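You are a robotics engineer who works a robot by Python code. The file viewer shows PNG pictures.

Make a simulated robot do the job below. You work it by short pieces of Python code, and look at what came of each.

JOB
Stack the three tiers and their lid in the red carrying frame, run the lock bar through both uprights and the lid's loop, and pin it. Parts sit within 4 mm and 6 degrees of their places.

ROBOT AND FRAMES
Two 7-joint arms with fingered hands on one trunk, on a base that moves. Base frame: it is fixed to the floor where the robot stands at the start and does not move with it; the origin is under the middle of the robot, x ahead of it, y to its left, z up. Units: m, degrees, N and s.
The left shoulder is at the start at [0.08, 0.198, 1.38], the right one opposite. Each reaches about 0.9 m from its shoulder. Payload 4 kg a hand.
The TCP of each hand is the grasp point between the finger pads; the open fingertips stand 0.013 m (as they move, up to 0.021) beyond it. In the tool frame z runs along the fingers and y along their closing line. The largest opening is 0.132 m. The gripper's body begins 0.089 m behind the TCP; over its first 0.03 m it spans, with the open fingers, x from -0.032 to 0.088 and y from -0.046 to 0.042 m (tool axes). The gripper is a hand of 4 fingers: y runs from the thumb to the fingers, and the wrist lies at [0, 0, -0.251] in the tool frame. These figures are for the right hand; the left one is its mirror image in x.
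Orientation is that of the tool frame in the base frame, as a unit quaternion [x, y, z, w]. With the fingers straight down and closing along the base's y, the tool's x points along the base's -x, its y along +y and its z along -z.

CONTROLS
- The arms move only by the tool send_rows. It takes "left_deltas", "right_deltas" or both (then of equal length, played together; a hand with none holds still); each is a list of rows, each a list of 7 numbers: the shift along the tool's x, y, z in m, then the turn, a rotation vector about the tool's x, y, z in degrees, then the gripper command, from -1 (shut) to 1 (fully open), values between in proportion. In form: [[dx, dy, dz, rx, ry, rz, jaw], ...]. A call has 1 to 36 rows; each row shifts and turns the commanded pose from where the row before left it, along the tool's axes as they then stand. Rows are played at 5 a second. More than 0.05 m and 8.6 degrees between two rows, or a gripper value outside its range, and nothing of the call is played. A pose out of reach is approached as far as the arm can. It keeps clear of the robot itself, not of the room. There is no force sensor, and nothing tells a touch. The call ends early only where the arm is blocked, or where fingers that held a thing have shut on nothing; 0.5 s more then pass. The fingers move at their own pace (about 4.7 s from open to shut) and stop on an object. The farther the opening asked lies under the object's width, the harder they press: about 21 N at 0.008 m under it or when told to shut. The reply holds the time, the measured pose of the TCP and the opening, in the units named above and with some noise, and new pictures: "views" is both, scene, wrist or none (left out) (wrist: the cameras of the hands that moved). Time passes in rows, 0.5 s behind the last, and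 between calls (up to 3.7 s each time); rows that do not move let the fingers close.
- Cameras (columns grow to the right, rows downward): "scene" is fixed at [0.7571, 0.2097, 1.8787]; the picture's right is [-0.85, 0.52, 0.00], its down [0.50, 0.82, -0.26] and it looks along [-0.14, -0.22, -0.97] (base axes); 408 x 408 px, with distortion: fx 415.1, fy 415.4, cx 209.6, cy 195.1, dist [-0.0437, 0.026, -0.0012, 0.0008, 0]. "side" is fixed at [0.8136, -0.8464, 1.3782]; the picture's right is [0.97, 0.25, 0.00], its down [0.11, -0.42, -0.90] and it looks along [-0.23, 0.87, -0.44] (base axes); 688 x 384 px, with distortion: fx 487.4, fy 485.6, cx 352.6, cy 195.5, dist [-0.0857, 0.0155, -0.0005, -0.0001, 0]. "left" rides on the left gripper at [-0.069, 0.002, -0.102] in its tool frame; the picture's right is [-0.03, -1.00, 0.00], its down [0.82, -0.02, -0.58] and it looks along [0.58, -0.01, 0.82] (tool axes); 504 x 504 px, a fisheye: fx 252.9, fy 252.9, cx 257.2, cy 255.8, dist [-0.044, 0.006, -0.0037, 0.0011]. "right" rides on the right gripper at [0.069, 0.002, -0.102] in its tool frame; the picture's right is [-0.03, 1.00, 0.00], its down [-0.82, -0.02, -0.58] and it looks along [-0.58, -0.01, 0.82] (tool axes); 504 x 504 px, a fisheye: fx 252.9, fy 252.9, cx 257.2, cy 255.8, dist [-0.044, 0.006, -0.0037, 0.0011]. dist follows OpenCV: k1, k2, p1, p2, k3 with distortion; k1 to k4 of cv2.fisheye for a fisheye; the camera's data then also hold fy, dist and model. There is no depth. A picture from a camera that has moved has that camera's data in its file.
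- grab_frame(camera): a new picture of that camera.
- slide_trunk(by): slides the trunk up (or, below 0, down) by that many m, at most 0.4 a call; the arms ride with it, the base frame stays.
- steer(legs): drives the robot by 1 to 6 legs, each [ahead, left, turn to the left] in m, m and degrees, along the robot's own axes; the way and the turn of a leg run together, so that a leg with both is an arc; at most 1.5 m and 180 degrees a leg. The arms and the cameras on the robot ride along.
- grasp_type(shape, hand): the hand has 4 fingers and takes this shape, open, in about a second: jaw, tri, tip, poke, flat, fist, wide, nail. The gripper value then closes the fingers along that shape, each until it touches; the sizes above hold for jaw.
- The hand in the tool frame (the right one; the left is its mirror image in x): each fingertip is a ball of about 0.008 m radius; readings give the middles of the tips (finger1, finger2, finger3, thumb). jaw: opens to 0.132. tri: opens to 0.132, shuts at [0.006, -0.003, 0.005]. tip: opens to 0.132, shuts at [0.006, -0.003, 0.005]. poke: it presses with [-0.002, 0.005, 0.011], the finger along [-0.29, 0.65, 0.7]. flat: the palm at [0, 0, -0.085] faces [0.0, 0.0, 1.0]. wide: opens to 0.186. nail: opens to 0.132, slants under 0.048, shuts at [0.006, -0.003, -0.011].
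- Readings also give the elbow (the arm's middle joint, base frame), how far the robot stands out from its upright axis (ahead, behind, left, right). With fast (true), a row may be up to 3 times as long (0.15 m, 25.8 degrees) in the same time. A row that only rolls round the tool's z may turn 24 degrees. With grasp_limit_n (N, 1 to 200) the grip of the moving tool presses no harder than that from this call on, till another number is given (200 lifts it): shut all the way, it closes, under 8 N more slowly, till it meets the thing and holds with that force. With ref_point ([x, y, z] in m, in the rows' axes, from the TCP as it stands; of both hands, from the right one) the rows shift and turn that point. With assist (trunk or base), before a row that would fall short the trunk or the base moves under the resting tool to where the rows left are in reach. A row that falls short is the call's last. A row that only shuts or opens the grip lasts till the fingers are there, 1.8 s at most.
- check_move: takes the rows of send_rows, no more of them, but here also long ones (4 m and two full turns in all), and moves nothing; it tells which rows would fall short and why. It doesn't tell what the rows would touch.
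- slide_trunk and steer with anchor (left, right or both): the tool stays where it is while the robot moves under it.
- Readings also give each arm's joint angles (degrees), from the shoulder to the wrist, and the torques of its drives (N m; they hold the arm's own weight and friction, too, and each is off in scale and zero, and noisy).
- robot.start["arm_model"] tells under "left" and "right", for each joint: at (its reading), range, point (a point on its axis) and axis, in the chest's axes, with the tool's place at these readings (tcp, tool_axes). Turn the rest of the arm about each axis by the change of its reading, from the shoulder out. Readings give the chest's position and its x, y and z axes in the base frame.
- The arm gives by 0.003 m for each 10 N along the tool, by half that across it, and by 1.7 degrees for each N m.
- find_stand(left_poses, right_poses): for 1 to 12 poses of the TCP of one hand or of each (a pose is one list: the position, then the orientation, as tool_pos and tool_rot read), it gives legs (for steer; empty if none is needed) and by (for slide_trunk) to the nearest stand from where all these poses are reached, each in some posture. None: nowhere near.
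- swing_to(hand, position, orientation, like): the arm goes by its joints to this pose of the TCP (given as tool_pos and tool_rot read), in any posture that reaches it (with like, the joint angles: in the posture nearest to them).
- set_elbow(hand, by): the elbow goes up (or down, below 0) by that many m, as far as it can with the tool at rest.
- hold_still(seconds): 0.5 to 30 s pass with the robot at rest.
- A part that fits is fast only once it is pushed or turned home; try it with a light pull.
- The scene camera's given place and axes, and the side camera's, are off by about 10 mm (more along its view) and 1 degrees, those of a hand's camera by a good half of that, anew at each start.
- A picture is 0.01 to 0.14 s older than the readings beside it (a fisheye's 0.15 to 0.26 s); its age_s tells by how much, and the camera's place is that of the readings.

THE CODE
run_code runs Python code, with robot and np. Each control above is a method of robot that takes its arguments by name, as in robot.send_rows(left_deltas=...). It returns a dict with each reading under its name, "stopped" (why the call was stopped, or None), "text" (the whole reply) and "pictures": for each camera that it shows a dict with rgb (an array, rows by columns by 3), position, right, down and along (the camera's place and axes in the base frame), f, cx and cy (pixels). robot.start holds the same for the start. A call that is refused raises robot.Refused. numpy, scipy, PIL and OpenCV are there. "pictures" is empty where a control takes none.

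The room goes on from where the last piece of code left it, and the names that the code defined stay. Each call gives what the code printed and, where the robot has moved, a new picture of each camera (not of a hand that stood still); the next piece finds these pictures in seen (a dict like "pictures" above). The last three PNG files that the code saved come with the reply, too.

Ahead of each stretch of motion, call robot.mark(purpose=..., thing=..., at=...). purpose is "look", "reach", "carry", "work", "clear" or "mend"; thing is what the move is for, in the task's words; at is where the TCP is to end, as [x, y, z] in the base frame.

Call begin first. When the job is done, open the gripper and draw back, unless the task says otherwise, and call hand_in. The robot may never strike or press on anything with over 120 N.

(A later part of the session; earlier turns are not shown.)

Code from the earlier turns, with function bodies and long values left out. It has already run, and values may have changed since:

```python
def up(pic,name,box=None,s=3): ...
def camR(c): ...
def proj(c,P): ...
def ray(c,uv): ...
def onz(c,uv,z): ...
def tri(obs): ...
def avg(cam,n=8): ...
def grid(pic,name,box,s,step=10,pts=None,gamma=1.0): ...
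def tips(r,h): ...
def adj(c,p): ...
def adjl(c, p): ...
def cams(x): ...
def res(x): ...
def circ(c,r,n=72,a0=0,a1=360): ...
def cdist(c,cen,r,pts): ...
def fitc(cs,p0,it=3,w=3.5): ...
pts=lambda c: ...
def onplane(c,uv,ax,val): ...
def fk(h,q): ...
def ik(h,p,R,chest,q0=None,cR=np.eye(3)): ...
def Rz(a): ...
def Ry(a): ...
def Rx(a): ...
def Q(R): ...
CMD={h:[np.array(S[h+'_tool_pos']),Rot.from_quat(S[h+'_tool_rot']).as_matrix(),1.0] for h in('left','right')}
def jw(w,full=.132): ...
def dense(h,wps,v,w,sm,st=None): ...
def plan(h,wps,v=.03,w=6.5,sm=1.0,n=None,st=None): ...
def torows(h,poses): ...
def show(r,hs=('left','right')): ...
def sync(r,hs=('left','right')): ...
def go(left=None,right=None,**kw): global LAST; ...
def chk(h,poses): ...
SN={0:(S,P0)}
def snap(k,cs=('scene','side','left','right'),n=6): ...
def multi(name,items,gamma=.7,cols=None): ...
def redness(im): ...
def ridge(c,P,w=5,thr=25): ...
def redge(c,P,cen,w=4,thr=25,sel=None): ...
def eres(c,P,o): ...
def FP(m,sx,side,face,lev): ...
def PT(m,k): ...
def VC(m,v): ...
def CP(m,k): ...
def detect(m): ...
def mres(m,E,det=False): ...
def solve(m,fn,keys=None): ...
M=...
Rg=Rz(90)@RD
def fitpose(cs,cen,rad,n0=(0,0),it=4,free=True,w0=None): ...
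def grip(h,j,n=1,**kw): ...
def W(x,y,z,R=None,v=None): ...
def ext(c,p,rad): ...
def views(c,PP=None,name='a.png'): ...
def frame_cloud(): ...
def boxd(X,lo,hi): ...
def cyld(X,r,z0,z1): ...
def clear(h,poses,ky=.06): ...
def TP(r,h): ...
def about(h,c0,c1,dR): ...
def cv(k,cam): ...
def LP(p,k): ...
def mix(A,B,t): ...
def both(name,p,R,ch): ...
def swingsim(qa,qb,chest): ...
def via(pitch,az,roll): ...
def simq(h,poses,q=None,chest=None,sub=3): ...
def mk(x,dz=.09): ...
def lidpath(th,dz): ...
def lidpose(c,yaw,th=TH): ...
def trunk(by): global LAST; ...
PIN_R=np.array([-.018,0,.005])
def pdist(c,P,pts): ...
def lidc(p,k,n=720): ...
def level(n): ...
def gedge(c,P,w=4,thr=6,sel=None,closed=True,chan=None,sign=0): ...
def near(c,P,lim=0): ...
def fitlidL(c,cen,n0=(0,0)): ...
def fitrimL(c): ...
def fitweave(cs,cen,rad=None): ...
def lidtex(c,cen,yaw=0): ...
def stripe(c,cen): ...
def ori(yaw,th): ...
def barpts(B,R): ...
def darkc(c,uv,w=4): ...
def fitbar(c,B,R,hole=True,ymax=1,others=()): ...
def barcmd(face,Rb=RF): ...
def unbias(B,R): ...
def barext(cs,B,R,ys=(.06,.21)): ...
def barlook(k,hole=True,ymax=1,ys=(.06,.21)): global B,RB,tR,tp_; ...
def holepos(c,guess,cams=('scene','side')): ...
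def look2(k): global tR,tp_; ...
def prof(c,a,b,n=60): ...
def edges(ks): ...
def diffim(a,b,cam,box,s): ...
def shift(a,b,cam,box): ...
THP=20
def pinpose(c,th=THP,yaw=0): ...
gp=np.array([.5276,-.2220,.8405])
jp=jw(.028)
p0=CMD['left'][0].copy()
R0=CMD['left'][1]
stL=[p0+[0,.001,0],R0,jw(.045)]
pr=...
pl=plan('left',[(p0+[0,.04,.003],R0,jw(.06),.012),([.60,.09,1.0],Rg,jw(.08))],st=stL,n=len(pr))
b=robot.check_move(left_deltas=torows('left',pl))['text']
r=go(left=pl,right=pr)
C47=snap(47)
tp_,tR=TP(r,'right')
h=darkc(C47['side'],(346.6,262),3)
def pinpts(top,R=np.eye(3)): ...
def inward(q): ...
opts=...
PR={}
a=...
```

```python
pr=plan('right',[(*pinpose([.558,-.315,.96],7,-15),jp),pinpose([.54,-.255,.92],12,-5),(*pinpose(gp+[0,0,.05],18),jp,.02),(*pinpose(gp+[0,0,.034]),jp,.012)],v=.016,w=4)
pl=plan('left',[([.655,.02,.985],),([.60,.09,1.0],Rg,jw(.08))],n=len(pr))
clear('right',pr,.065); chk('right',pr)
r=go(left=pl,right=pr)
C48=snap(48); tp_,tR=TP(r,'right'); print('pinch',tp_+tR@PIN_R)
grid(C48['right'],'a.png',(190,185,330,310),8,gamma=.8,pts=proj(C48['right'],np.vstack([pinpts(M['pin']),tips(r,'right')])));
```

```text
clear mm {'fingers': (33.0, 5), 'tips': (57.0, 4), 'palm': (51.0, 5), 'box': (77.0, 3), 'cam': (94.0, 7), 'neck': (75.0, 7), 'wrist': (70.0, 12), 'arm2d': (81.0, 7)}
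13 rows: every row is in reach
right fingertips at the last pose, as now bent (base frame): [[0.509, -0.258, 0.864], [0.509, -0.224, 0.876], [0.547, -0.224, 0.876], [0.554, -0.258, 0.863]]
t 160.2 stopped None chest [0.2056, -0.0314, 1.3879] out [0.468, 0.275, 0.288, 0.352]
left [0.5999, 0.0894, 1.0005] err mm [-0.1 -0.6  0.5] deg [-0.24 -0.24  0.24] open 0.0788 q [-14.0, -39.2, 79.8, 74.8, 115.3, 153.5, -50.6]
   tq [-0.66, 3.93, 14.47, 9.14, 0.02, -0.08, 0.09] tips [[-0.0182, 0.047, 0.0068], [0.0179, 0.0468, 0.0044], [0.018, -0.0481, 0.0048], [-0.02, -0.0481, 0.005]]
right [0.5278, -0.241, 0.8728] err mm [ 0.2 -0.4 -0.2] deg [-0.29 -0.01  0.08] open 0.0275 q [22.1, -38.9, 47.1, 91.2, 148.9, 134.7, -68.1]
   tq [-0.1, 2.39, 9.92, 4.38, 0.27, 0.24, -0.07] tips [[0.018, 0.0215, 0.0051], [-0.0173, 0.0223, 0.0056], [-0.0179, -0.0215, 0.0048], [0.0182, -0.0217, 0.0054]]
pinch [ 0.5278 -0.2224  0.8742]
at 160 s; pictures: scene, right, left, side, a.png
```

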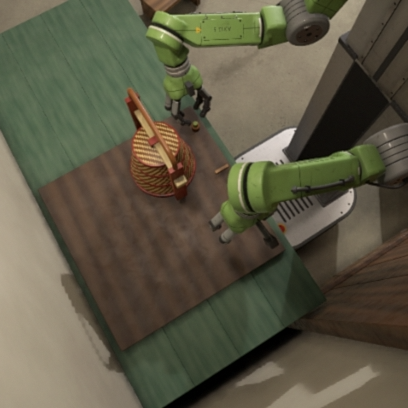

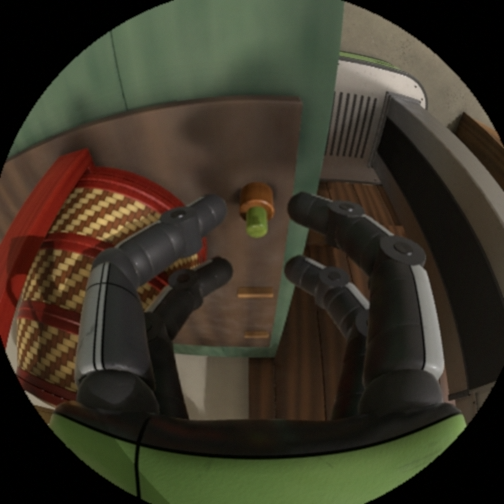

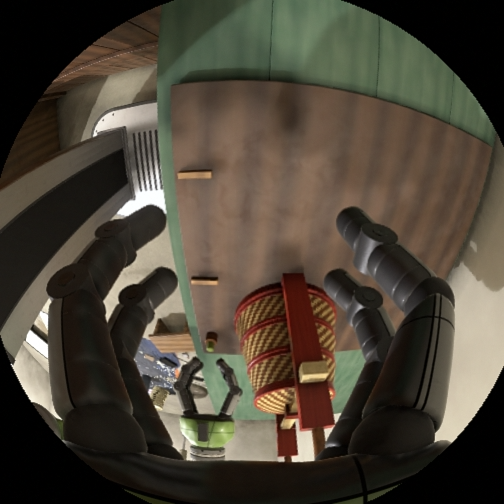

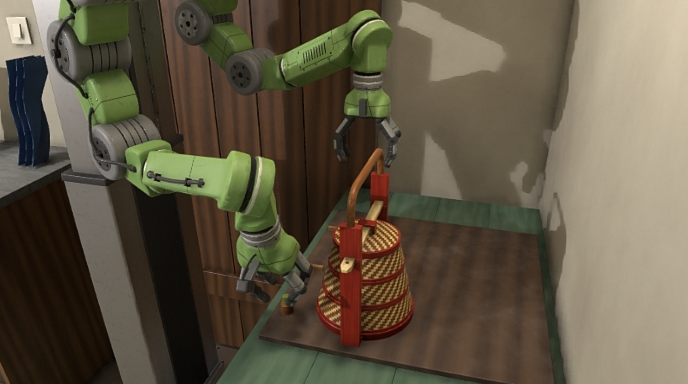

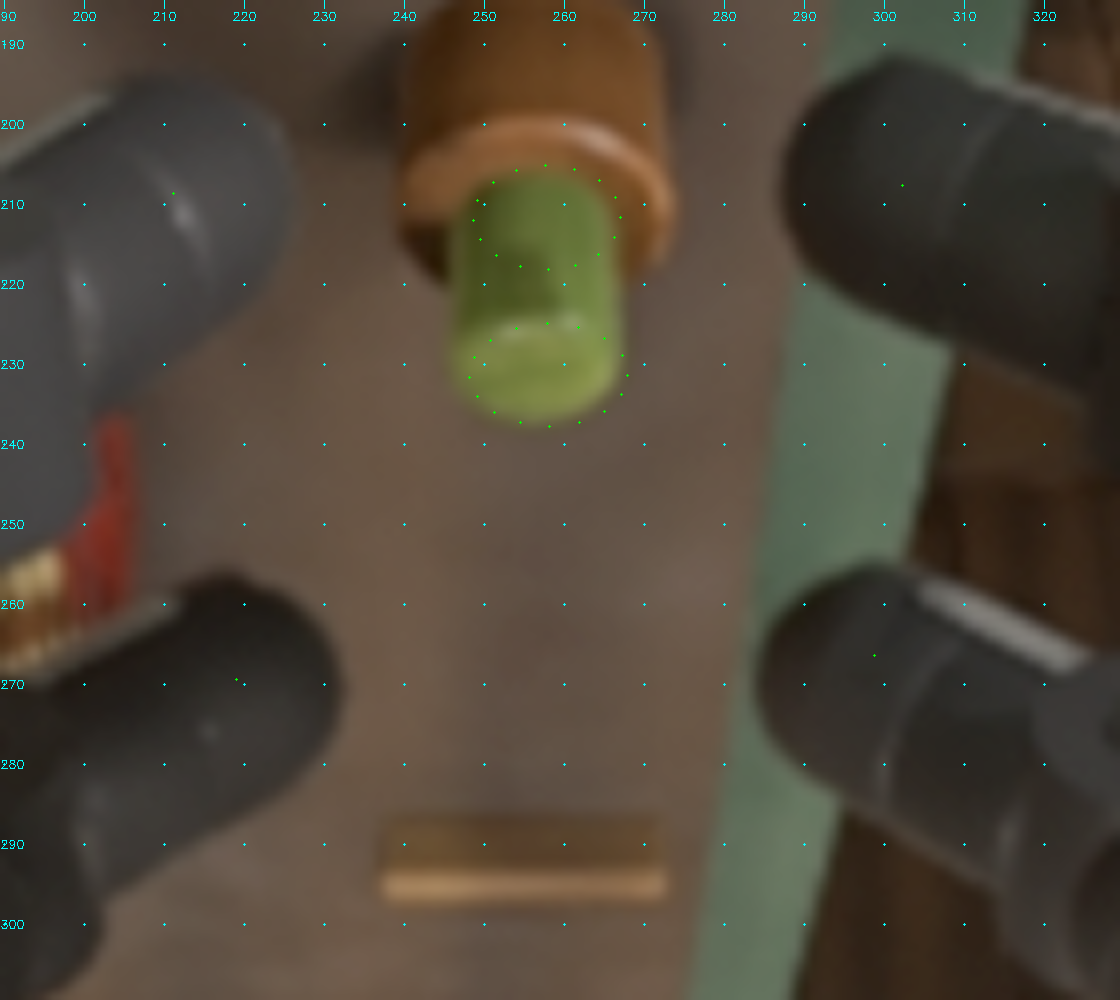

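```python
print(tri([(C47['right'],(313.2,235)),(C48['right'],(256.3,230.5))]),onz(C48['right'],(256.3,230.5),.847))
gp=np.array([.5284,-.2222,.8402])
r=go(right=plan('right',[(*pinpose(gp),jw(.024))],v=.009))
C49=snap(49); tp_,tR=TP(r,'right'); print('pinch',tp_+tR@PIN_R)
multi('a.png',[(C49['right'],(200,190,320,310),7,proj(C49['right'],np.vstack([pinpts(M['pin']+[.001,0,0]),tips(r,'right')]))),(C49['scene'],(170,100,220,145),12,proj(C49['scene'],tips(r,'right')))],gamma=.7)
```

```text
(array([ 0.5286, -0.2124,  0.8377]), [array([-0.2,  0.2]), array([ 0.5, -0.3])]) [[ 0.5287 -0.2228  0.847 ]]
t 161.7 stopped None chest [0.2057, -0.0314, 1.3879] out [0.468, 0.275, 0.288, 0.352]
right [0.5294, -0.2416, 0.8392] err mm [ 1.  -0.8  0.5] deg [-0.21  0.07  0.09] open 0.0237 q [22.2, -35.4, 41.4, 88.4, 153.7, 126.8, -64.6]
   tq [-0.36, 2.83, 9.2, 4.58, 0.36, 0.19, -0.03] tips [[0.0182, 0.0193, 0.0047], [-0.018, 0.0201, 0.0054], [-0.0185, -0.02, 0.0049], [0.0184, -0.0198, 0.0052]]
pinch [ 0.5294 -0.223   0.8406]
at 162 s; pictures: scene, right, side, a.png
```

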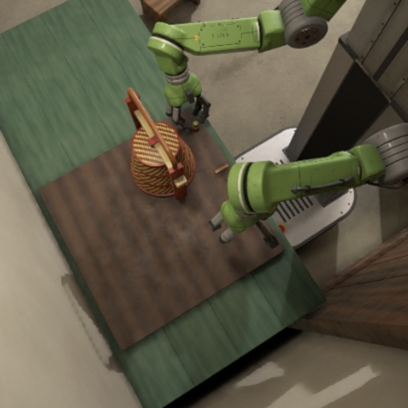

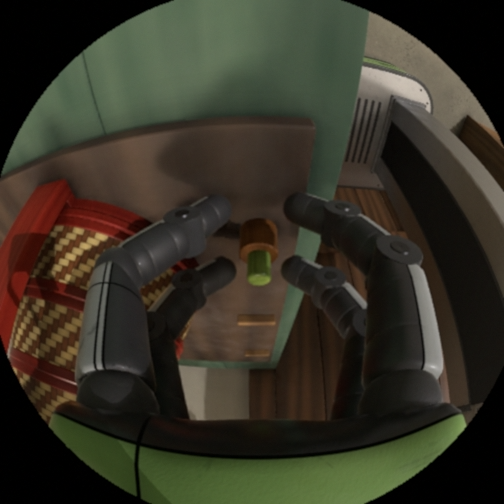

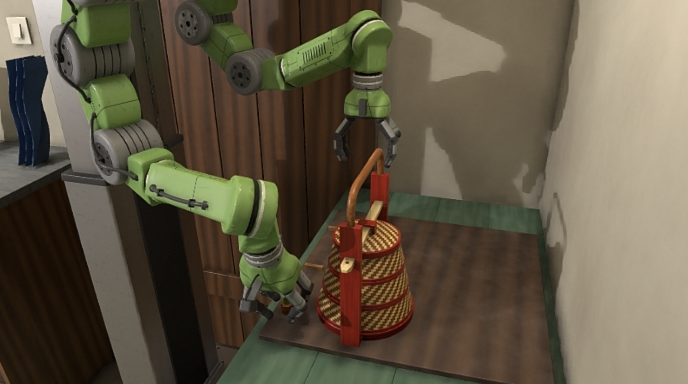

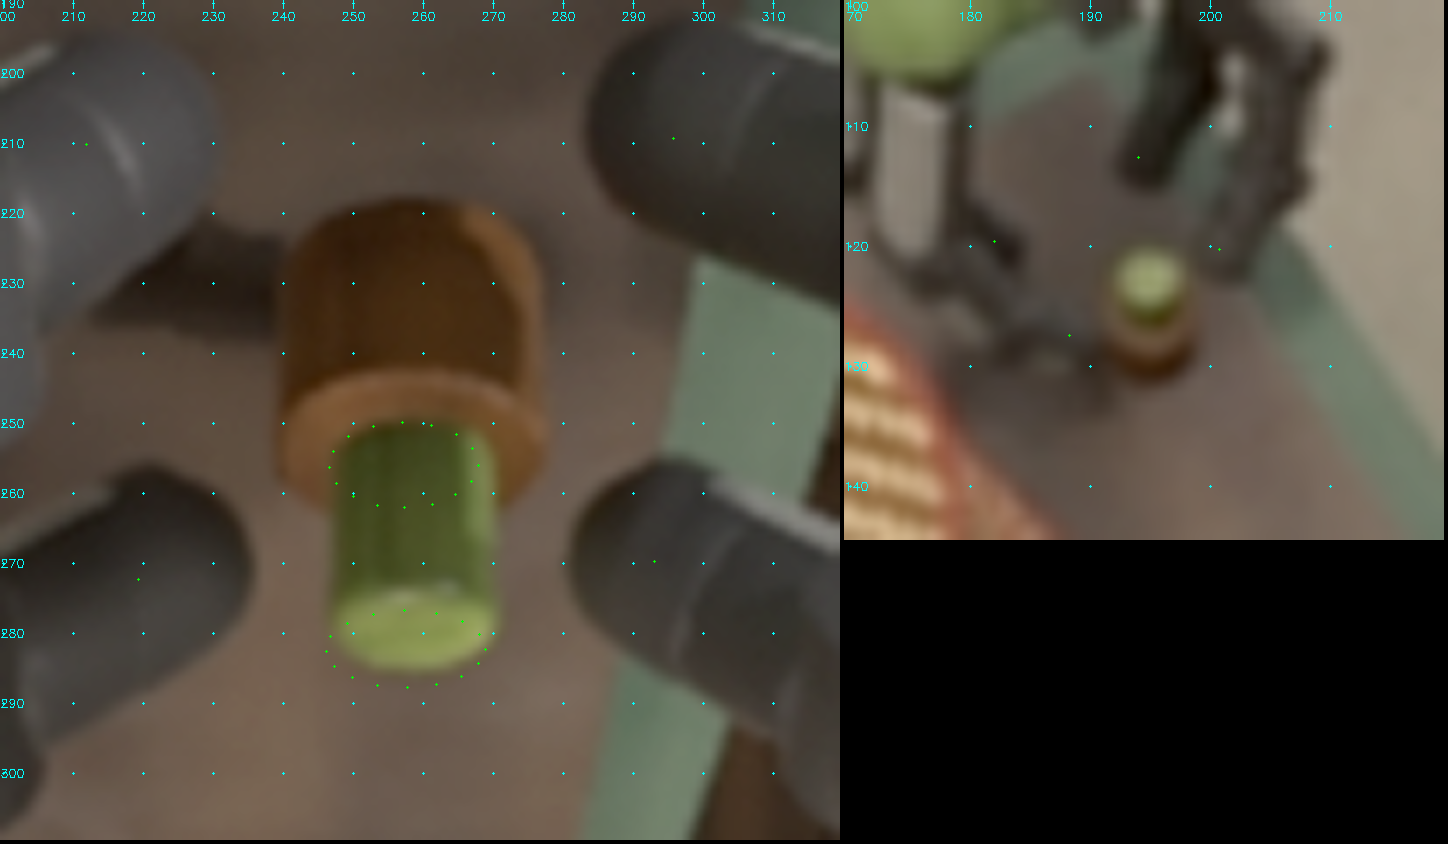

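```python
print(tri([(C49['right'],(258.7,279.3)),(C48['right'],(256.3,230.5))]),onz(C49['right'],(258.7,279.3),.8465))
jg=jw(.0075)
r=grip('right',jg,2)
c50=snap(50,n=4)
robot.mark(purpose='carry',thing='pin',at=pinpose([.6587,-.288,.994])[0].round(3).tolist())
p0=CMD['right'][0].copy()
r=go(right=plan('right',[(p0+[0,0,.032],)],v=.007))
C51=snap(51,n=10); tp_,tR=TP(r,'right'); print('pinch',tp_+tR@PIN_R)
multi('a.png',[(c50['right'],(225,190,295,300),8),(C51['right'],(225,190,295,300),8)],gamma=.7)
multi('b.png',[(C51['side'],(260,265,315,320),9),(C51['scene'],(175,98,215,138),10),(C51['left'],(190,330,235,375),10)],gamma=.7)
```

```text
(array([ 0.5284, -0.2185,  0.8433]), [array([-0.7,  0. ]), array([ 0.6, -0. ])]) [[ 0.5279 -0.2242  0.8465]]
t 164.0 stopped None chest [0.2056, -0.0313, 1.3879] out [0.468, 0.275, 0.289, 0.352]
right [0.5293, -0.2423, 0.8388] err mm [ 0.9 -1.5  0.1] deg [-0.21 -0.09  0.07] open 0.0078 q [22.3, -35.5, 41.3, 88.5, 153.8, 126.7, -64.7]
   tq [0.07, 2.42, 9.44, 4.49, 0.22, 0.13, -0.05] tips [[0.0177, 0.0121, 0.0052], [-0.0181, 0.0131, 0.0048], [-0.0176, -0.0133, 0.0059], [0.018, -0.0127, 0.0056]]
t 165.9 stopped None chest [0.2057, -0.0314, 1.3879] out [0.468, 0.275, 0.288, 0.354]
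right [0.5281, -0.2419, 0.8716] err mm [-0.3 -1.1  0.9] deg [-0.29 -0.01  0.08] open 0.007 q [22.4, -38.4, 46.5, 91.0, 149.1, 134.3, -68.2]
   tq [-0.16, 2.42, 9.76, 4.29, 0.27, 0.29, -0.12] tips [[0.0177, 0.0121, 0.0052], [-0.0175, 0.0114, 0.0063], [-0.0171, -0.012, 0.0058], [0.018, -0.0127, 0.0056]]
pinch [ 0.5281 -0.2233  0.873 ]
at 166 s; pictures: scene, right, side, a.png, b.png
```

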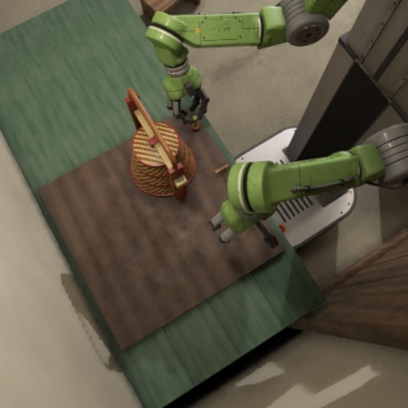

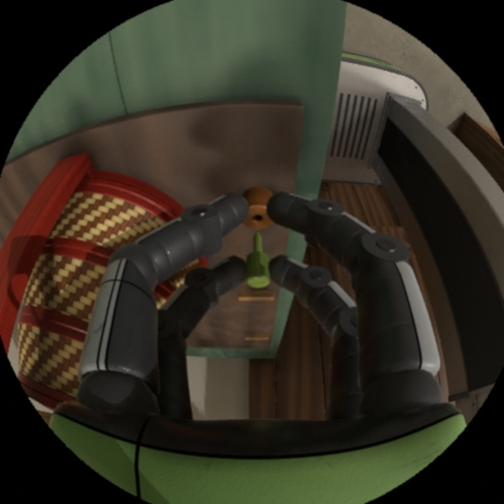

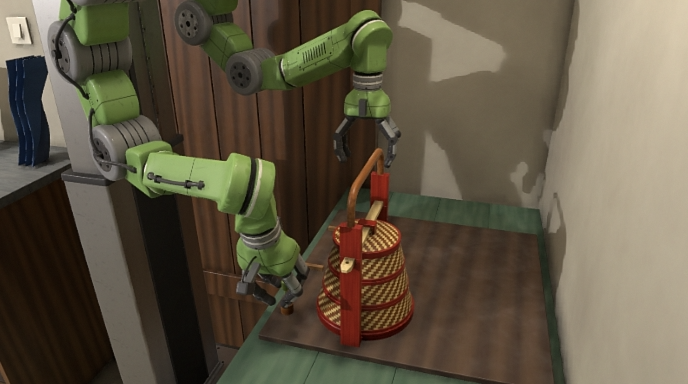

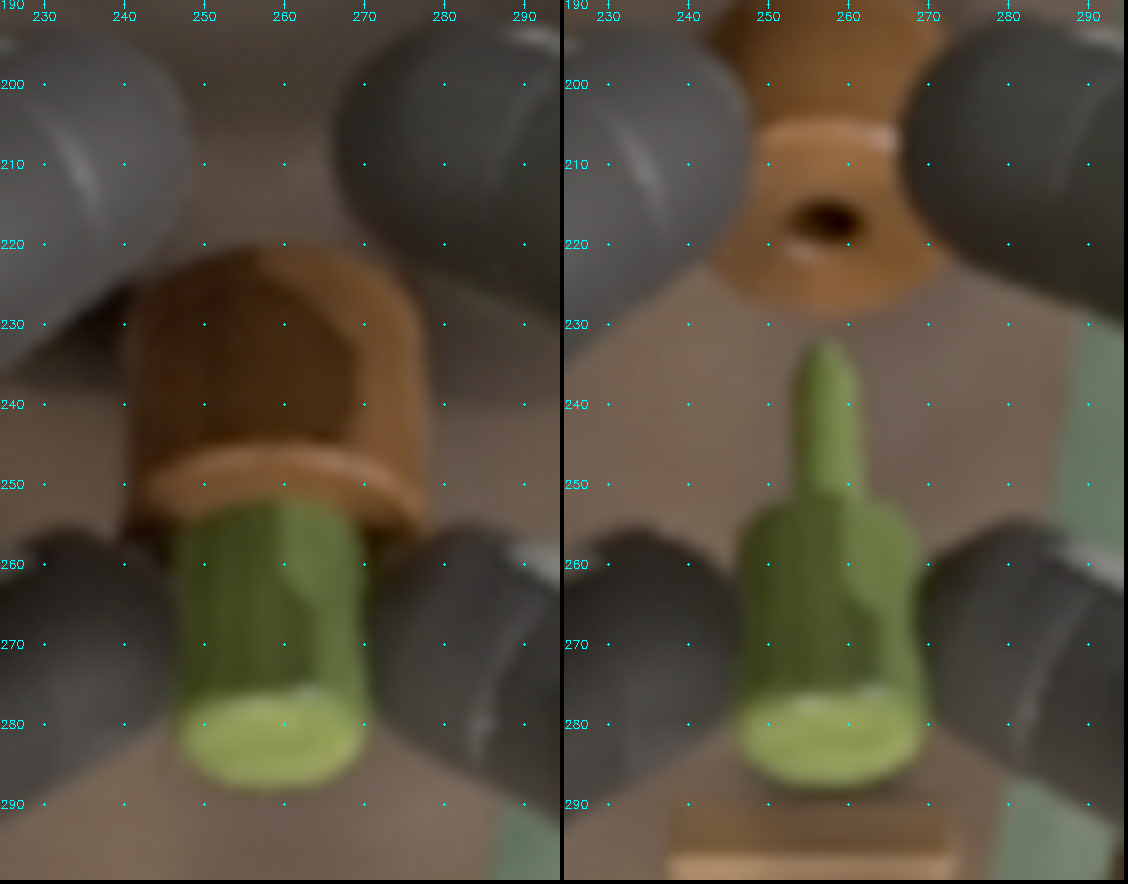

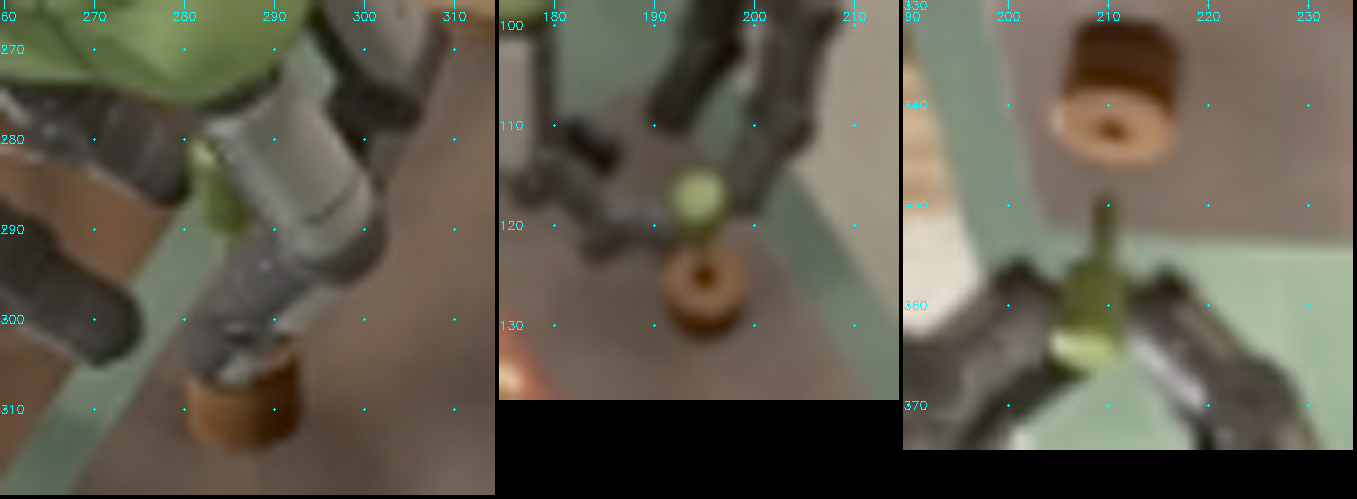

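```python
import inspect
F=frame_cloud(); print(F.min(0),F.max(0))
HOLE=np.array([0.6587,-0.288,0.984])
for mid in [[(0.545,-0.235,0.93),(0.59,-0.28,1.015)],[(0.535,-0.228,0.93),(0.565,-0.25,1.0),(0.61,-0.292,1.03)]]:
    wps=[(*pinpose(m),jg) for m in mid]+[(*pinpose([.6587,-.290,1.028]),jg,.02)]
    P=plan('right',wps,v=.028)
    clear('right',P,ky=.05); q=simq('right',P); print(inward(q)); print(q[-1].round())
    chk('right',P)
    for p,R,_ in P:
        c=p+R@PIN_R; print(c.round(3), round(np.hypot(c[0]-.6607,c[1]+.1739),3))
```

```text
[ 0.6436 -0.278   0.812 ] [ 0.6778 -0.0699  1.091 ]
clear mm {'fingers': (3.0, 7), 'tips': (0.0, 8), 'palm': (30.0, 6), 'box': (41.0, 9), 'cam': (64.0, 8), 'neck': (62.0, 4), 'wrist': (68.0, 0), 'arm2d': (62.0, 11)}
[0.039 0.04  0.042 0.044 0.046 0.047 0.047 0.043 0.036 0.028 0.023 0.021]
[ 24. -18.  80.  50. 124. 167. -92.]
12 rows: every row is in reach
right fingertips at the last pose, as now bent (base frame): [[0.647, -0.325, 1.017], [0.647, -0.291, 1.028], [0.672, -0.291, 1.029], [0.671, -0.325, 1.017]]
[ 0.53  -0.224  0.879] 0.14
[ 0.535 -0.228  0.897] 0.136
[ 0.543 -0.234  0.921] 0.132
[ 0.553 -0.243  0.944] 0.128
[ 0.564 -0.254  0.966] 0.126
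[ 0.575 -0.265  0.987] 0.125
[ 0.588 -0.276  1.006] 0.125
[ 0.604 -0.282  1.017] 0.122
[ 0.622 -0.285  1.021] 0.117
[ 0.641 -0.287  1.025] 0.115
[ 0.654 -0.289  1.027] 0.116
[ 0.659 -0.29   1.028] 0.116
clear mm {'fingers': (5.0, 7), 'tips': (3.0, 11), 'palm': (32.0, 6), 'box': (45.0, 11), 'cam': (69.0, 6), 'neck': (67.0, 5), 'wrist': (69.0, 0), 'arm2d': (62.0, 11)}
[0.039 0.041 0.043 0.045 0.047 0.049 0.048 0.045 0.038 0.03  0.024 0.021]
[ 24. -18.  81.  49. 124. 166. -91.]
12 rows: right hand would fall short: row 5, 6 (row 5: the arm would meet the robot's body; short by 0.009 m and 0.0 degrees; another posture of the arm reaches the last pose; with assist the robot looks for a place from which the rows are in reach)
right fingertips at the last pose, as now bent (base frame): [[0.647, -0.325, 1.017], [0.647, -0.291, 1.028], [0.672, -0.291, 1.029], [0.671, -0.325, 1.017]]
[ 0.529 -0.223  0.879] 0.14
[ 0.531 -0.225  0.899] 0.139
[ 0.536 -0.229  0.926] 0.136
[ 0.544 -0.235  0.951] 0.132
[ 0.554 -0.242  0.975] 0.126
[ 0.567 -0.252  0.996] 0.122
[ 0.583 -0.267  1.012] 0.121
[ 0.601 -0.282  1.023] 0.124
[ 0.62  -0.29   1.029] 0.123
[ 0.639 -0.291  1.029] 0.119
[ 0.654 -0.29   1.028] 0.117
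[ 0.659 -0.29   1.028] 0.116
at 166 s; pictures: scene, side
```

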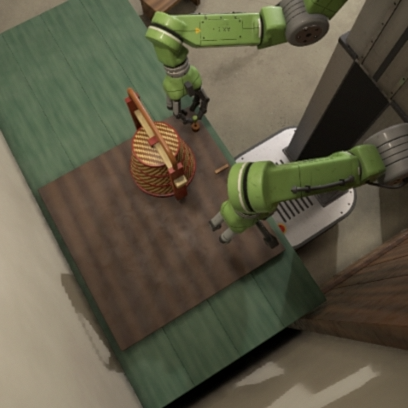

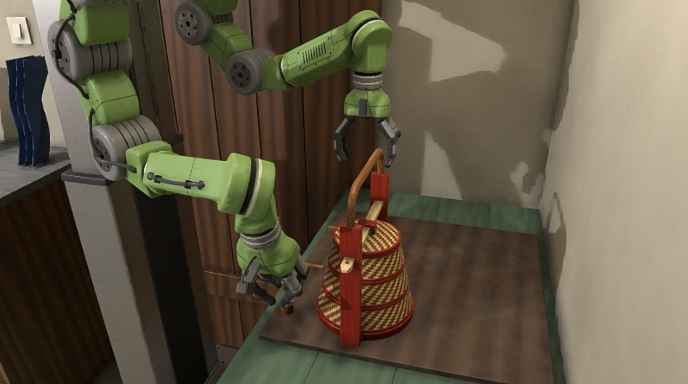

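```python
print(M['fd'])
for mid in [[(0.548,-0.24,0.92),(0.60,-0.296,0.995),(0.632,-0.305,1.024)],[(0.55,-0.243,0.915),(0.60,-0.30,1.0),(0.635,-0.305,1.026)]]:
    wps=[(*pinpose(m),jg) for m in mid]+[(*pinpose([.6587,-.292,1.024]),jg,.014)]
    P=plan('right',wps,v=.028)
    clear('right',P,ky=.05); q=simq('right',P); print(inward(q)); print(q[-1].round())
    chk('right',P)
    for i,(p,R,_) in enumerate(P):
        c=p+R@PIN_R; print(c.round(3), round(np.hypot(c[0]-.6607,c[1]+.1739),3),end=' '); clear('right',P[i:i+1],ky=.05)
```

```text
[0.1028 0.0099 0.0157 1.0367 0.981  0.009  0.0048]
clear mm {'fingers': (9.0, 5), 'tips': (5.0, 11), 'palm': (27.0, 4), 'box': (43.0, 11), 'cam': (68.0, 4), 'neck': (59.0, 3), 'wrist': (65.0, 2), 'arm2d': (63.0, 11)}
[0.039 0.04  0.042 0.043 0.044 0.044 0.042 0.037 0.031 0.026 0.022 0.021]
[ 24. -18.  79.  51. 124. 167. -92.]
12 rows: every row is in reach
right fingertips at the last pose, as now bent (base frame): [[0.647, -0.327, 1.013], [0.647, -0.293, 1.024], [0.672, -0.293, 1.025], [0.671, -0.327, 1.013]]
[ 0.531 -0.224  0.878] 0.139 clear mm {'fingers': (63.0, 0), 'tips': (78.0, 0), 'palm': (67.0, 0), 'box': (105.0, 0), 'cam': (98.0, 0), 'neck': (78.0, 0), 'wrist': (68.0, 0), 'arm2d': (84.0, 0)}
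[ 0.538 -0.231  0.895] 0.136 clear mm {'fingers': (56.0, 0), 'tips': (71.0, 0), 'palm': (60.0, 0), 'box': (98.0, 0), 'cam': (91.0, 0), 'neck': (72.0, 0), 'wrist': (69.0, 0), 'arm2d': (81.0, 0)}
[ 0.548 -0.24   0.917] 0.131 clear mm {'fingers': (46.0, 0), 'tips': (61.0, 0), 'palm': (50.0, 0), 'box': (88.0, 0), 'cam': (82.0, 0), 'neck': (64.0, 0), 'wrist': (65.0, 0), 'arm2d': (78.0, 0)}
[ 0.56  -0.253  0.937] 0.128 clear mm {'fingers': (34.0, 0), 'tips': (49.0, 0), 'palm': (38.0, 0), 'box': (76.0, 0), 'cam': (73.0, 0), 'neck': (59.0, 0), 'wrist': (69.0, 0), 'arm2d': (76.0, 0)}
[ 0.573 -0.267  0.956] 0.128 clear mm {'fingers': (21.0, 0), 'tips': (36.0, 0), 'palm': (27.0, 0), 'box': (65.0, 0), 'cam': (68.0, 0), 'neck': (60.0, 0), 'wrist': (80.0, 0), 'arm2d': (78.0, 0)}
[ 0.586 -0.281  0.975] 0.13 clear mm {'fingers': (9.0, 0), 'tips': (23.0, 0), 'palm': (28.0, 0), 'box': (59.0, 0), 'cam': (72.0, 0), 'neck': (60.0, 0), 'wrist': (96.0, 0), 'arm2d': (83.0, 0)}
[ 0.6   -0.293  0.993] 0.133 clear mm {'fingers': (16.0, 0), 'tips': (10.0, 0), 'palm': (31.0, 0), 'box': (50.0, 0), 'cam': (75.0, 0), 'neck': (68.0, 0), 'wrist': (112.0, 0), 'arm2d': (87.0, 0)}
[ 0.618 -0.301  1.011] 0.134 clear mm {'fingers': (22.0, 0), 'tips': (13.0, 0), 'palm': (44.0, 0), 'box': (49.0, 0), 'cam': (77.0, 0), 'neck': (79.0, 0), 'wrist': (128.0, 0), 'arm2d': (86.0, 0)}
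[ 0.634 -0.302  1.021] 0.131 clear mm {'fingers': (23.0, 0), 'tips': (14.0, 0), 'palm': (51.0, 0), 'box': (49.0, 0), 'cam': (78.0, 0), 'neck': (85.0, 0), 'wrist': (136.0, 0), 'arm2d': (80.0, 0)}
[ 0.647 -0.298  1.024] 0.124 clear mm {'fingers': (19.0, 0), 'tips': (10.0, 0), 'palm': (50.0, 0), 'box': (47.0, 0), 'cam': (75.0, 0), 'neck': (83.0, 0), 'wrist': (136.0, 0), 'arm2d': (72.0, 0)}
[ 0.656 -0.293  1.024] 0.12 clear mm {'fingers': (15.0, 0), 'tips': (6.0, 0), 'palm': (47.0, 0), 'box': (44.0, 0), 'cam': (71.0, 0), 'neck': (80.0, 0), 'wrist': (134.0, 0), 'arm2d': (66.0, 0)}
[ 0.659 -0.292  1.024] 0.118 clear mm {'fingers': (13.0, 0), 'tips': (5.0, 0), 'palm': (46.0, 0), 'box': (43.0, 0), 'cam': (70.0, 0), 'neck': (79.0, 0), 'wrist': (133.0, 0), 'arm2d': (63.0, 0)}
clear mm {'fingers': (11.0, 5), 'tips': (5.0, 11), 'palm': (27.0, 4), 'box': (43.0, 11), 'cam': (70.0, 11), 'neck': (58.0, 3), 'wrist': (64.0, 2), 'arm2d': (63.0, 11)}
[0.039 0.04  0.042 0.043 0.044 0.045 0.043 0.038 0.031 0.026 0.022 0.021]
[ 24. -18.  79.  51. 124. 167. -92.]
12 rows: every row is in reach
right fingertips at the last pose, as now bent (base frame): [[0.647, -0.327, 1.013], [0.647, -0.293, 1.024], [0.672, -0.293, 1.025], [0.671, -0.327, 1.013]]
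[ 0.531 -0.225  0.878] 0.139 clear mm {'fingers': (62.0, 0), 'tips': (78.0, 0), 'palm': (66.0, 0), 'box': (104.0, 0), 'cam': (97.0, 0), 'neck': (78.0, 0), 'wrist': (67.0, 0), 'arm2d': (84.0, 0)}
[ 0.539 -0.232  0.893] 0.135 clear mm {'fingers': (55.0, 0), 'tips': (70.0, 0), 'palm': (59.0, 0), 'box': (97.0, 0), 'cam': (90.0, 0), 'neck': (71.0, 0), 'wrist': (68.0, 0), 'arm2d': (81.0, 0)}
[ 0.55  -0.244  0.914] 0.131 clear mm {'fingers': (44.0, 0), 'tips': (59.0, 0), 'palm': (48.0, 0), 'box': (86.0, 0), 'cam': (80.0, 0), 'neck': (62.0, 0), 'wrist': (64.0, 0), 'arm2d': (78.0, 0)}
[ 0.562 -0.256  0.935] 0.129 clear mm {'fingers': (32.0, 0), 'tips': (47.0, 0), 'palm': (36.0, 0), 'box': (74.0, 0), 'cam': (73.0, 0), 'neck': (58.0, 0), 'wrist': (68.0, 0), 'arm2d': (78.0, 0)}
[ 0.573 -0.27   0.955] 0.13 clear mm {'fingers': (20.0, 0), 'tips': (35.0, 0), 'palm': (27.0, 0), 'box': (64.0, 0), 'cam': (70.0, 0), 'neck': (61.0, 0), 'wrist': (80.0, 0), 'arm2d': (80.0, 0)}
[ 0.585 -0.283  0.975] 0.133 clear mm {'fingers': (11.0, 0), 'tips': (24.0, 0), 'palm': (30.0, 0), 'box': (60.0, 0), 'cam': (74.0, 0), 'neck': (62.0, 0), 'wrist': (97.0, 0), 'arm2d': (85.0, 0)}
[ 0.598 -0.295  0.994] 0.136 clear mm {'fingers': (18.0, 0), 'tips': (13.0, 0), 'palm': (34.0, 0), 'box': (52.0, 0), 'cam': (77.0, 0), 'neck': (71.0, 0), 'wrist': (115.0, 0), 'arm2d': (90.0, 0)}
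[ 0.616 -0.302  1.011] 0.136 clear mm {'fingers': (23.0, 0), 'tips': (14.0, 0), 'palm': (45.0, 0), 'box': (51.0, 0), 'cam': (79.0, 0), 'neck': (80.0, 0), 'wrist': (129.0, 0), 'arm2d': (88.0, 0)}
[ 0.634 -0.302  1.022] 0.131 clear mm {'fingers': (24.0, 0), 'tips': (14.0, 0), 'palm': (52.0, 0), 'box': (50.0, 0), 'cam': (79.0, 0), 'neck': (85.0, 0), 'wrist': (137.0, 0), 'arm2d': (81.0, 0)}
[ 0.648 -0.298  1.025] 0.125 clear mm {'fingers': (19.0, 0), 'tips': (11.0, 0), 'palm': (51.0, 0), 'box': (48.0, 0), 'cam': (76.0, 0), 'neck': (84.0, 0), 'wrist': (137.0, 0), 'arm2d': (72.0, 0)}
[ 0.656 -0.294  1.024] 0.12 clear mm {'fingers': (15.0, 0), 'tips': (6.0, 0), 'palm': (48.0, 0), 'box': (44.0, 0), 'cam': (71.0, 0), 'neck': (80.0, 0), 'wrist': (134.0, 0), 'arm2d': (66.0, 0)}
[ 0.659 -0.292  1.024] 0.118 clear mm {'fingers': (13.0, 0), 'tips': (5.0, 0), 'palm': (46.0, 0), 'box': (43.0, 0), 'cam': (70.0, 0), 'neck': (79.0, 0), 'wrist': (133.0, 0), 'arm2d': (63.0, 0)}
at 166 s; pictures: scene, side
```

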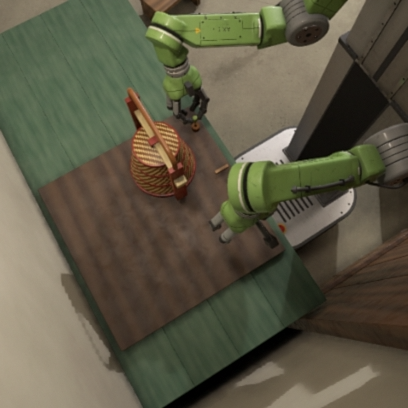

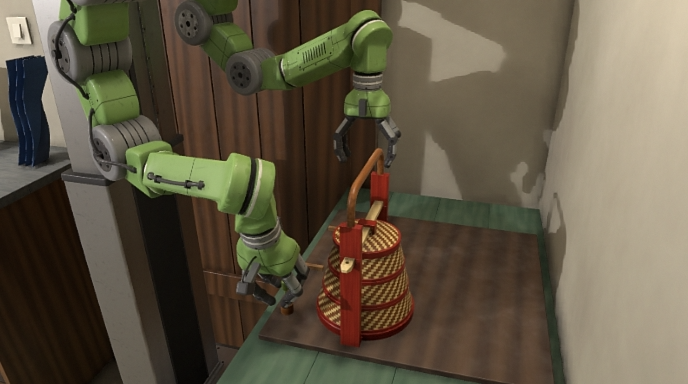

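```python
wps=[(*pinpose(m),jg) for m in [(0.55,-0.244,0.917),(0.597,-0.301,1.0),(0.635,-0.305,1.026)]]+[(*pinpose([.6587,-.291,1.023]),jg,.014)]
P=plan('right',wps,v=.028)
clear('right',P,ky=.05)
t=robot.check_move(right_deltas=torows('right',P))['text']; print(t)
if 'every row is in reach' in t:
    robot.mark(purpose='carry',thing='pin',at=pinpose([.6587,-.288,.994])[0].tolist())
    r=go(right=P)
    p,R=TP(r,'right'); print('pinch',(p+R@PIN_R).round(4))
    S=snap(52,n=6)
    multi('/tmp/a.png',[(S['right'],(197,170,317,300),6),(S['side'],(310,200,390,290),8)])
```

```text
clear mm {'fingers': (13.0, 11), 'tips': (3.0, 11), 'palm': (29.0, 4), 'box': (42.0, 11), 'cam': (68.0, 11), 'neck': (60.0, 3), 'wrist': (65.0, 2), 'arm2d': (63.0, 11)}
every row is in reach
right fingertips at the last pose, as now bent (base frame): [[0.647, -0.326, 1.012], [0.647, -0.292, 1.023], [0.672, -0.292, 1.024], [0.671, -0.326, 1.012]]
t 168.6 stopped None chest [0.2066, -0.0303, 1.3894] out [0.51, 0.275, 0.288, 0.421]
right [0.6586, -0.3107, 1.0214] err mm [-0.1 -1.1 -0.1] deg [-0.3  -0.03  0.16] open 0.0068 q [24.3, -18.7, 80.6, 49.5, 125.6, 164.6, -90.6]
   tq [0.14, 7.32, 14.08, 4.61, 0.36, 0.2, -0.02] tips [[0.0177, 0.0121, 0.0052], [-0.0175, 0.0114, 0.0063], [-0.0183, -0.012, 0.006], [0.018, -0.0127, 0.0056]]
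pinch [ 0.6585 -0.2921  1.0228]
at 169 s; pictures: scene, right, side, a.png
```

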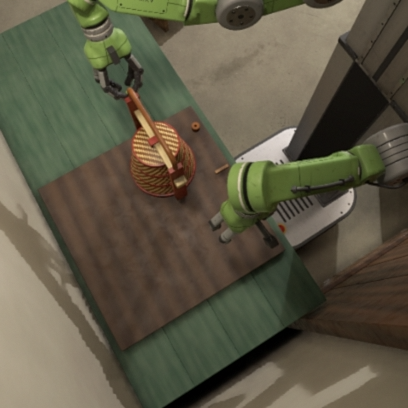

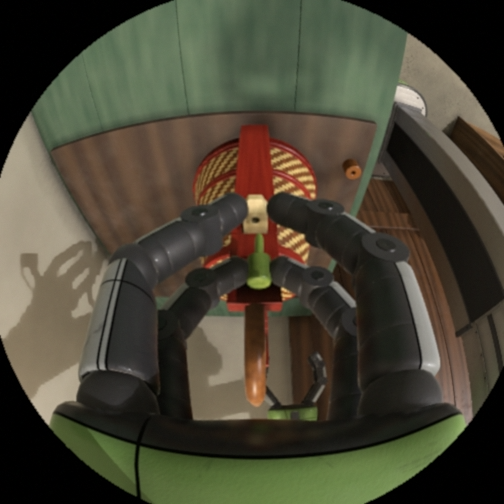

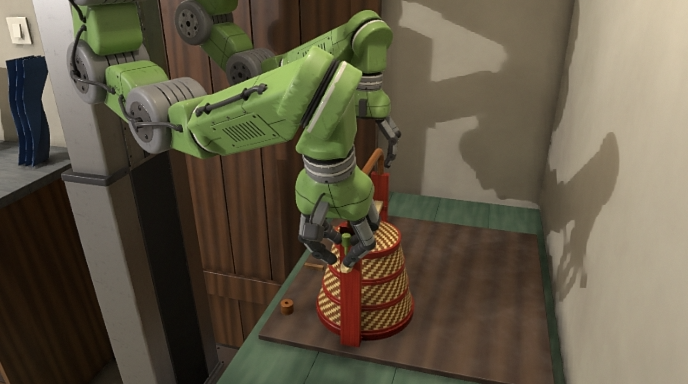

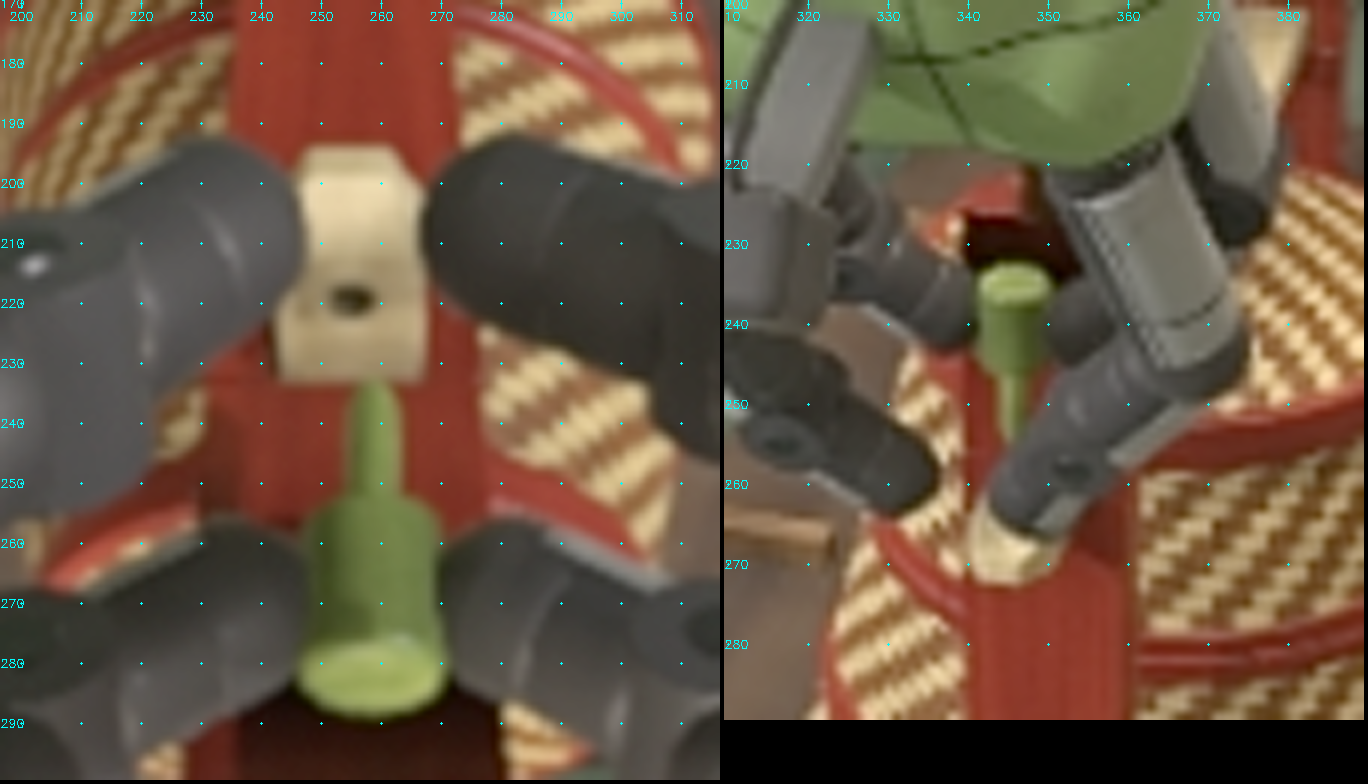

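```python
c=S['right']; s=S['side']
hu=darkc(c,(255,219),5); print('hole px',hu,'->',onz(c,hu,.984).round(4))
s47=cv(47,'side'); print('hole tri',tri([(c,hu),(s47,(347.0,262.3))]))
print('head top',tri([(c,(258.6,282.0)),(s,(345.6,235.3))]))
multi('/tmp/a.png',[(cv(51,'right'),(237,205,282,295),10,None,5),(c,(237,205,282,295),10,None,5),(s,(333,226,359,266),20,None,5)],gamma=.8)
```

```text
hole px [255.5292 219.6491] -> [[ 0.6587 -0.2891  0.984 ]]
hole tri (array([ 0.6589, -0.2897,  0.9849]), [array([-0.2,  0.4]), array([-0.1,  0.1])])
head top (array([ 0.6573, -0.2902,  1.0306]), [array([0.1, 0.7]), array([0. , 0.3])])
at 169 s; pictures: a.png
```

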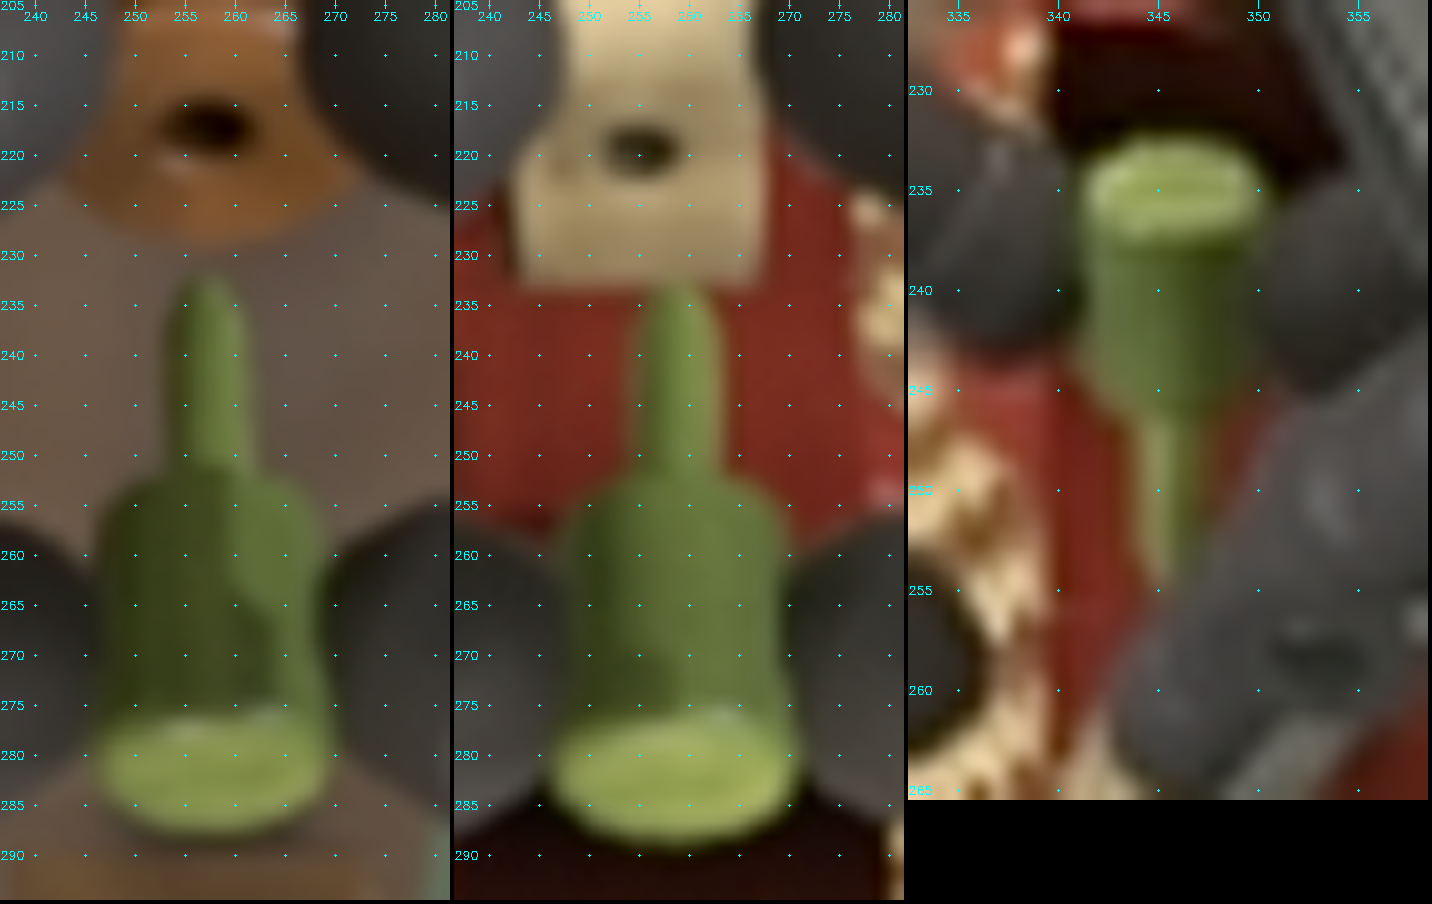

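```python
print('tip on plane',onplane(c,(259.1,233.0),1,-.2902).round(4), 'side', onplane(s,(345.3,255.5),1,-.2902).round(4))
print('tip tri',tri([(c,(259.1,233.0)),(s,(345.3,256.5))]))
c51=cv(51,'right'); r51=SN[51][0]; p51,R51=TP(r51,'right')
h51=darkc(c51,(257,217),5); H=onz(c51,h51,.830)[0]; print('holder hole',h51,H.round(4),'rel pinch',(H-(p51+R51@PIN_R)).round(4))
print('cam rel',(c51['position']-p51).round(4),(c['position']-p).round(4))
print('bar hole rel pinch',(np.array([.6588,-.2894,.9845])-(p+R@PIN_R)).round(4))
print('bar/upright junction',onz(c,(255,233.2),.9845).round(4),'nose',onz(c,(254.5,199),.9835).round(4))
print(CMD['right'][0]+CMD['right'][1]@PIN_R)
```

```text
tip on plane [[ 0.6566 -0.2902  0.9963]] side [[ 0.6567 -0.2902  0.9969]]
tip tri (array([ 0.6565, -0.2886,  0.9945]), [array([ 0.2, -0.5]), array([ 0.1, -0.2])])
holder hole [257.8447 217.0253] [ 0.5279 -0.2224  0.83  ] rel pinch [-0.0001  0.0009 -0.043 ]
cam rel [-0.001  -0.0986  0.0724] [-0.0017 -0.0967  0.0743]
bar hole rel pinch [ 0.0003  0.0027 -0.0383]
bar/upright junction [[ 0.6594 -0.2762  0.9845]] nose [[ 0.659  -0.3066  0.9835]]
[ 0.6587 -0.291   1.023 ]
at 169 s; pictures: none, as the robot has not moved
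```

```python
P=plan('right',[(*pinpose([.6608,-.2899,1.0125]),jg)],v=.006)
print(len(P))
r=go(right=P)
p,R=TP(r,'right'); print('pinch',(p+R@PIN_R).round(4))
S=snap(53,cs=('side','right'),n=6); c=S['right']; s=S['side']
multi('/tmp/a.png',[(c,(232,200,287,295),9,None,5),(s,(330,228,364,276),18,None,5)],gamma=.8)
```

```text
4
t 169.8 stopped None chest [0.2065, -0.0303, 1.3894] out [0.512, 0.275, 0.288, 0.419]
right [0.661, -0.3078, 1.0108] err mm [ 0.2  0.7 -0.2] deg [-0.21 -0.09  0.07] open 0.0071 q [23.9, -17.5, 76.3, 52.4, 127.2, 162.9, -88.7]
   tq [-0.01, 8.01, 14.32, 4.59, 0.32, 0.21, -0.03] tips [[0.0177, 0.0121, 0.0052], [-0.0175, 0.0114, 0.0063], [-0.0183, -0.012, 0.006], [0.018, -0.0127, 0.0056]]
pinch [ 0.661  -0.2892  1.0122]
at 170 s; pictures: scene, right, side, a.png
```

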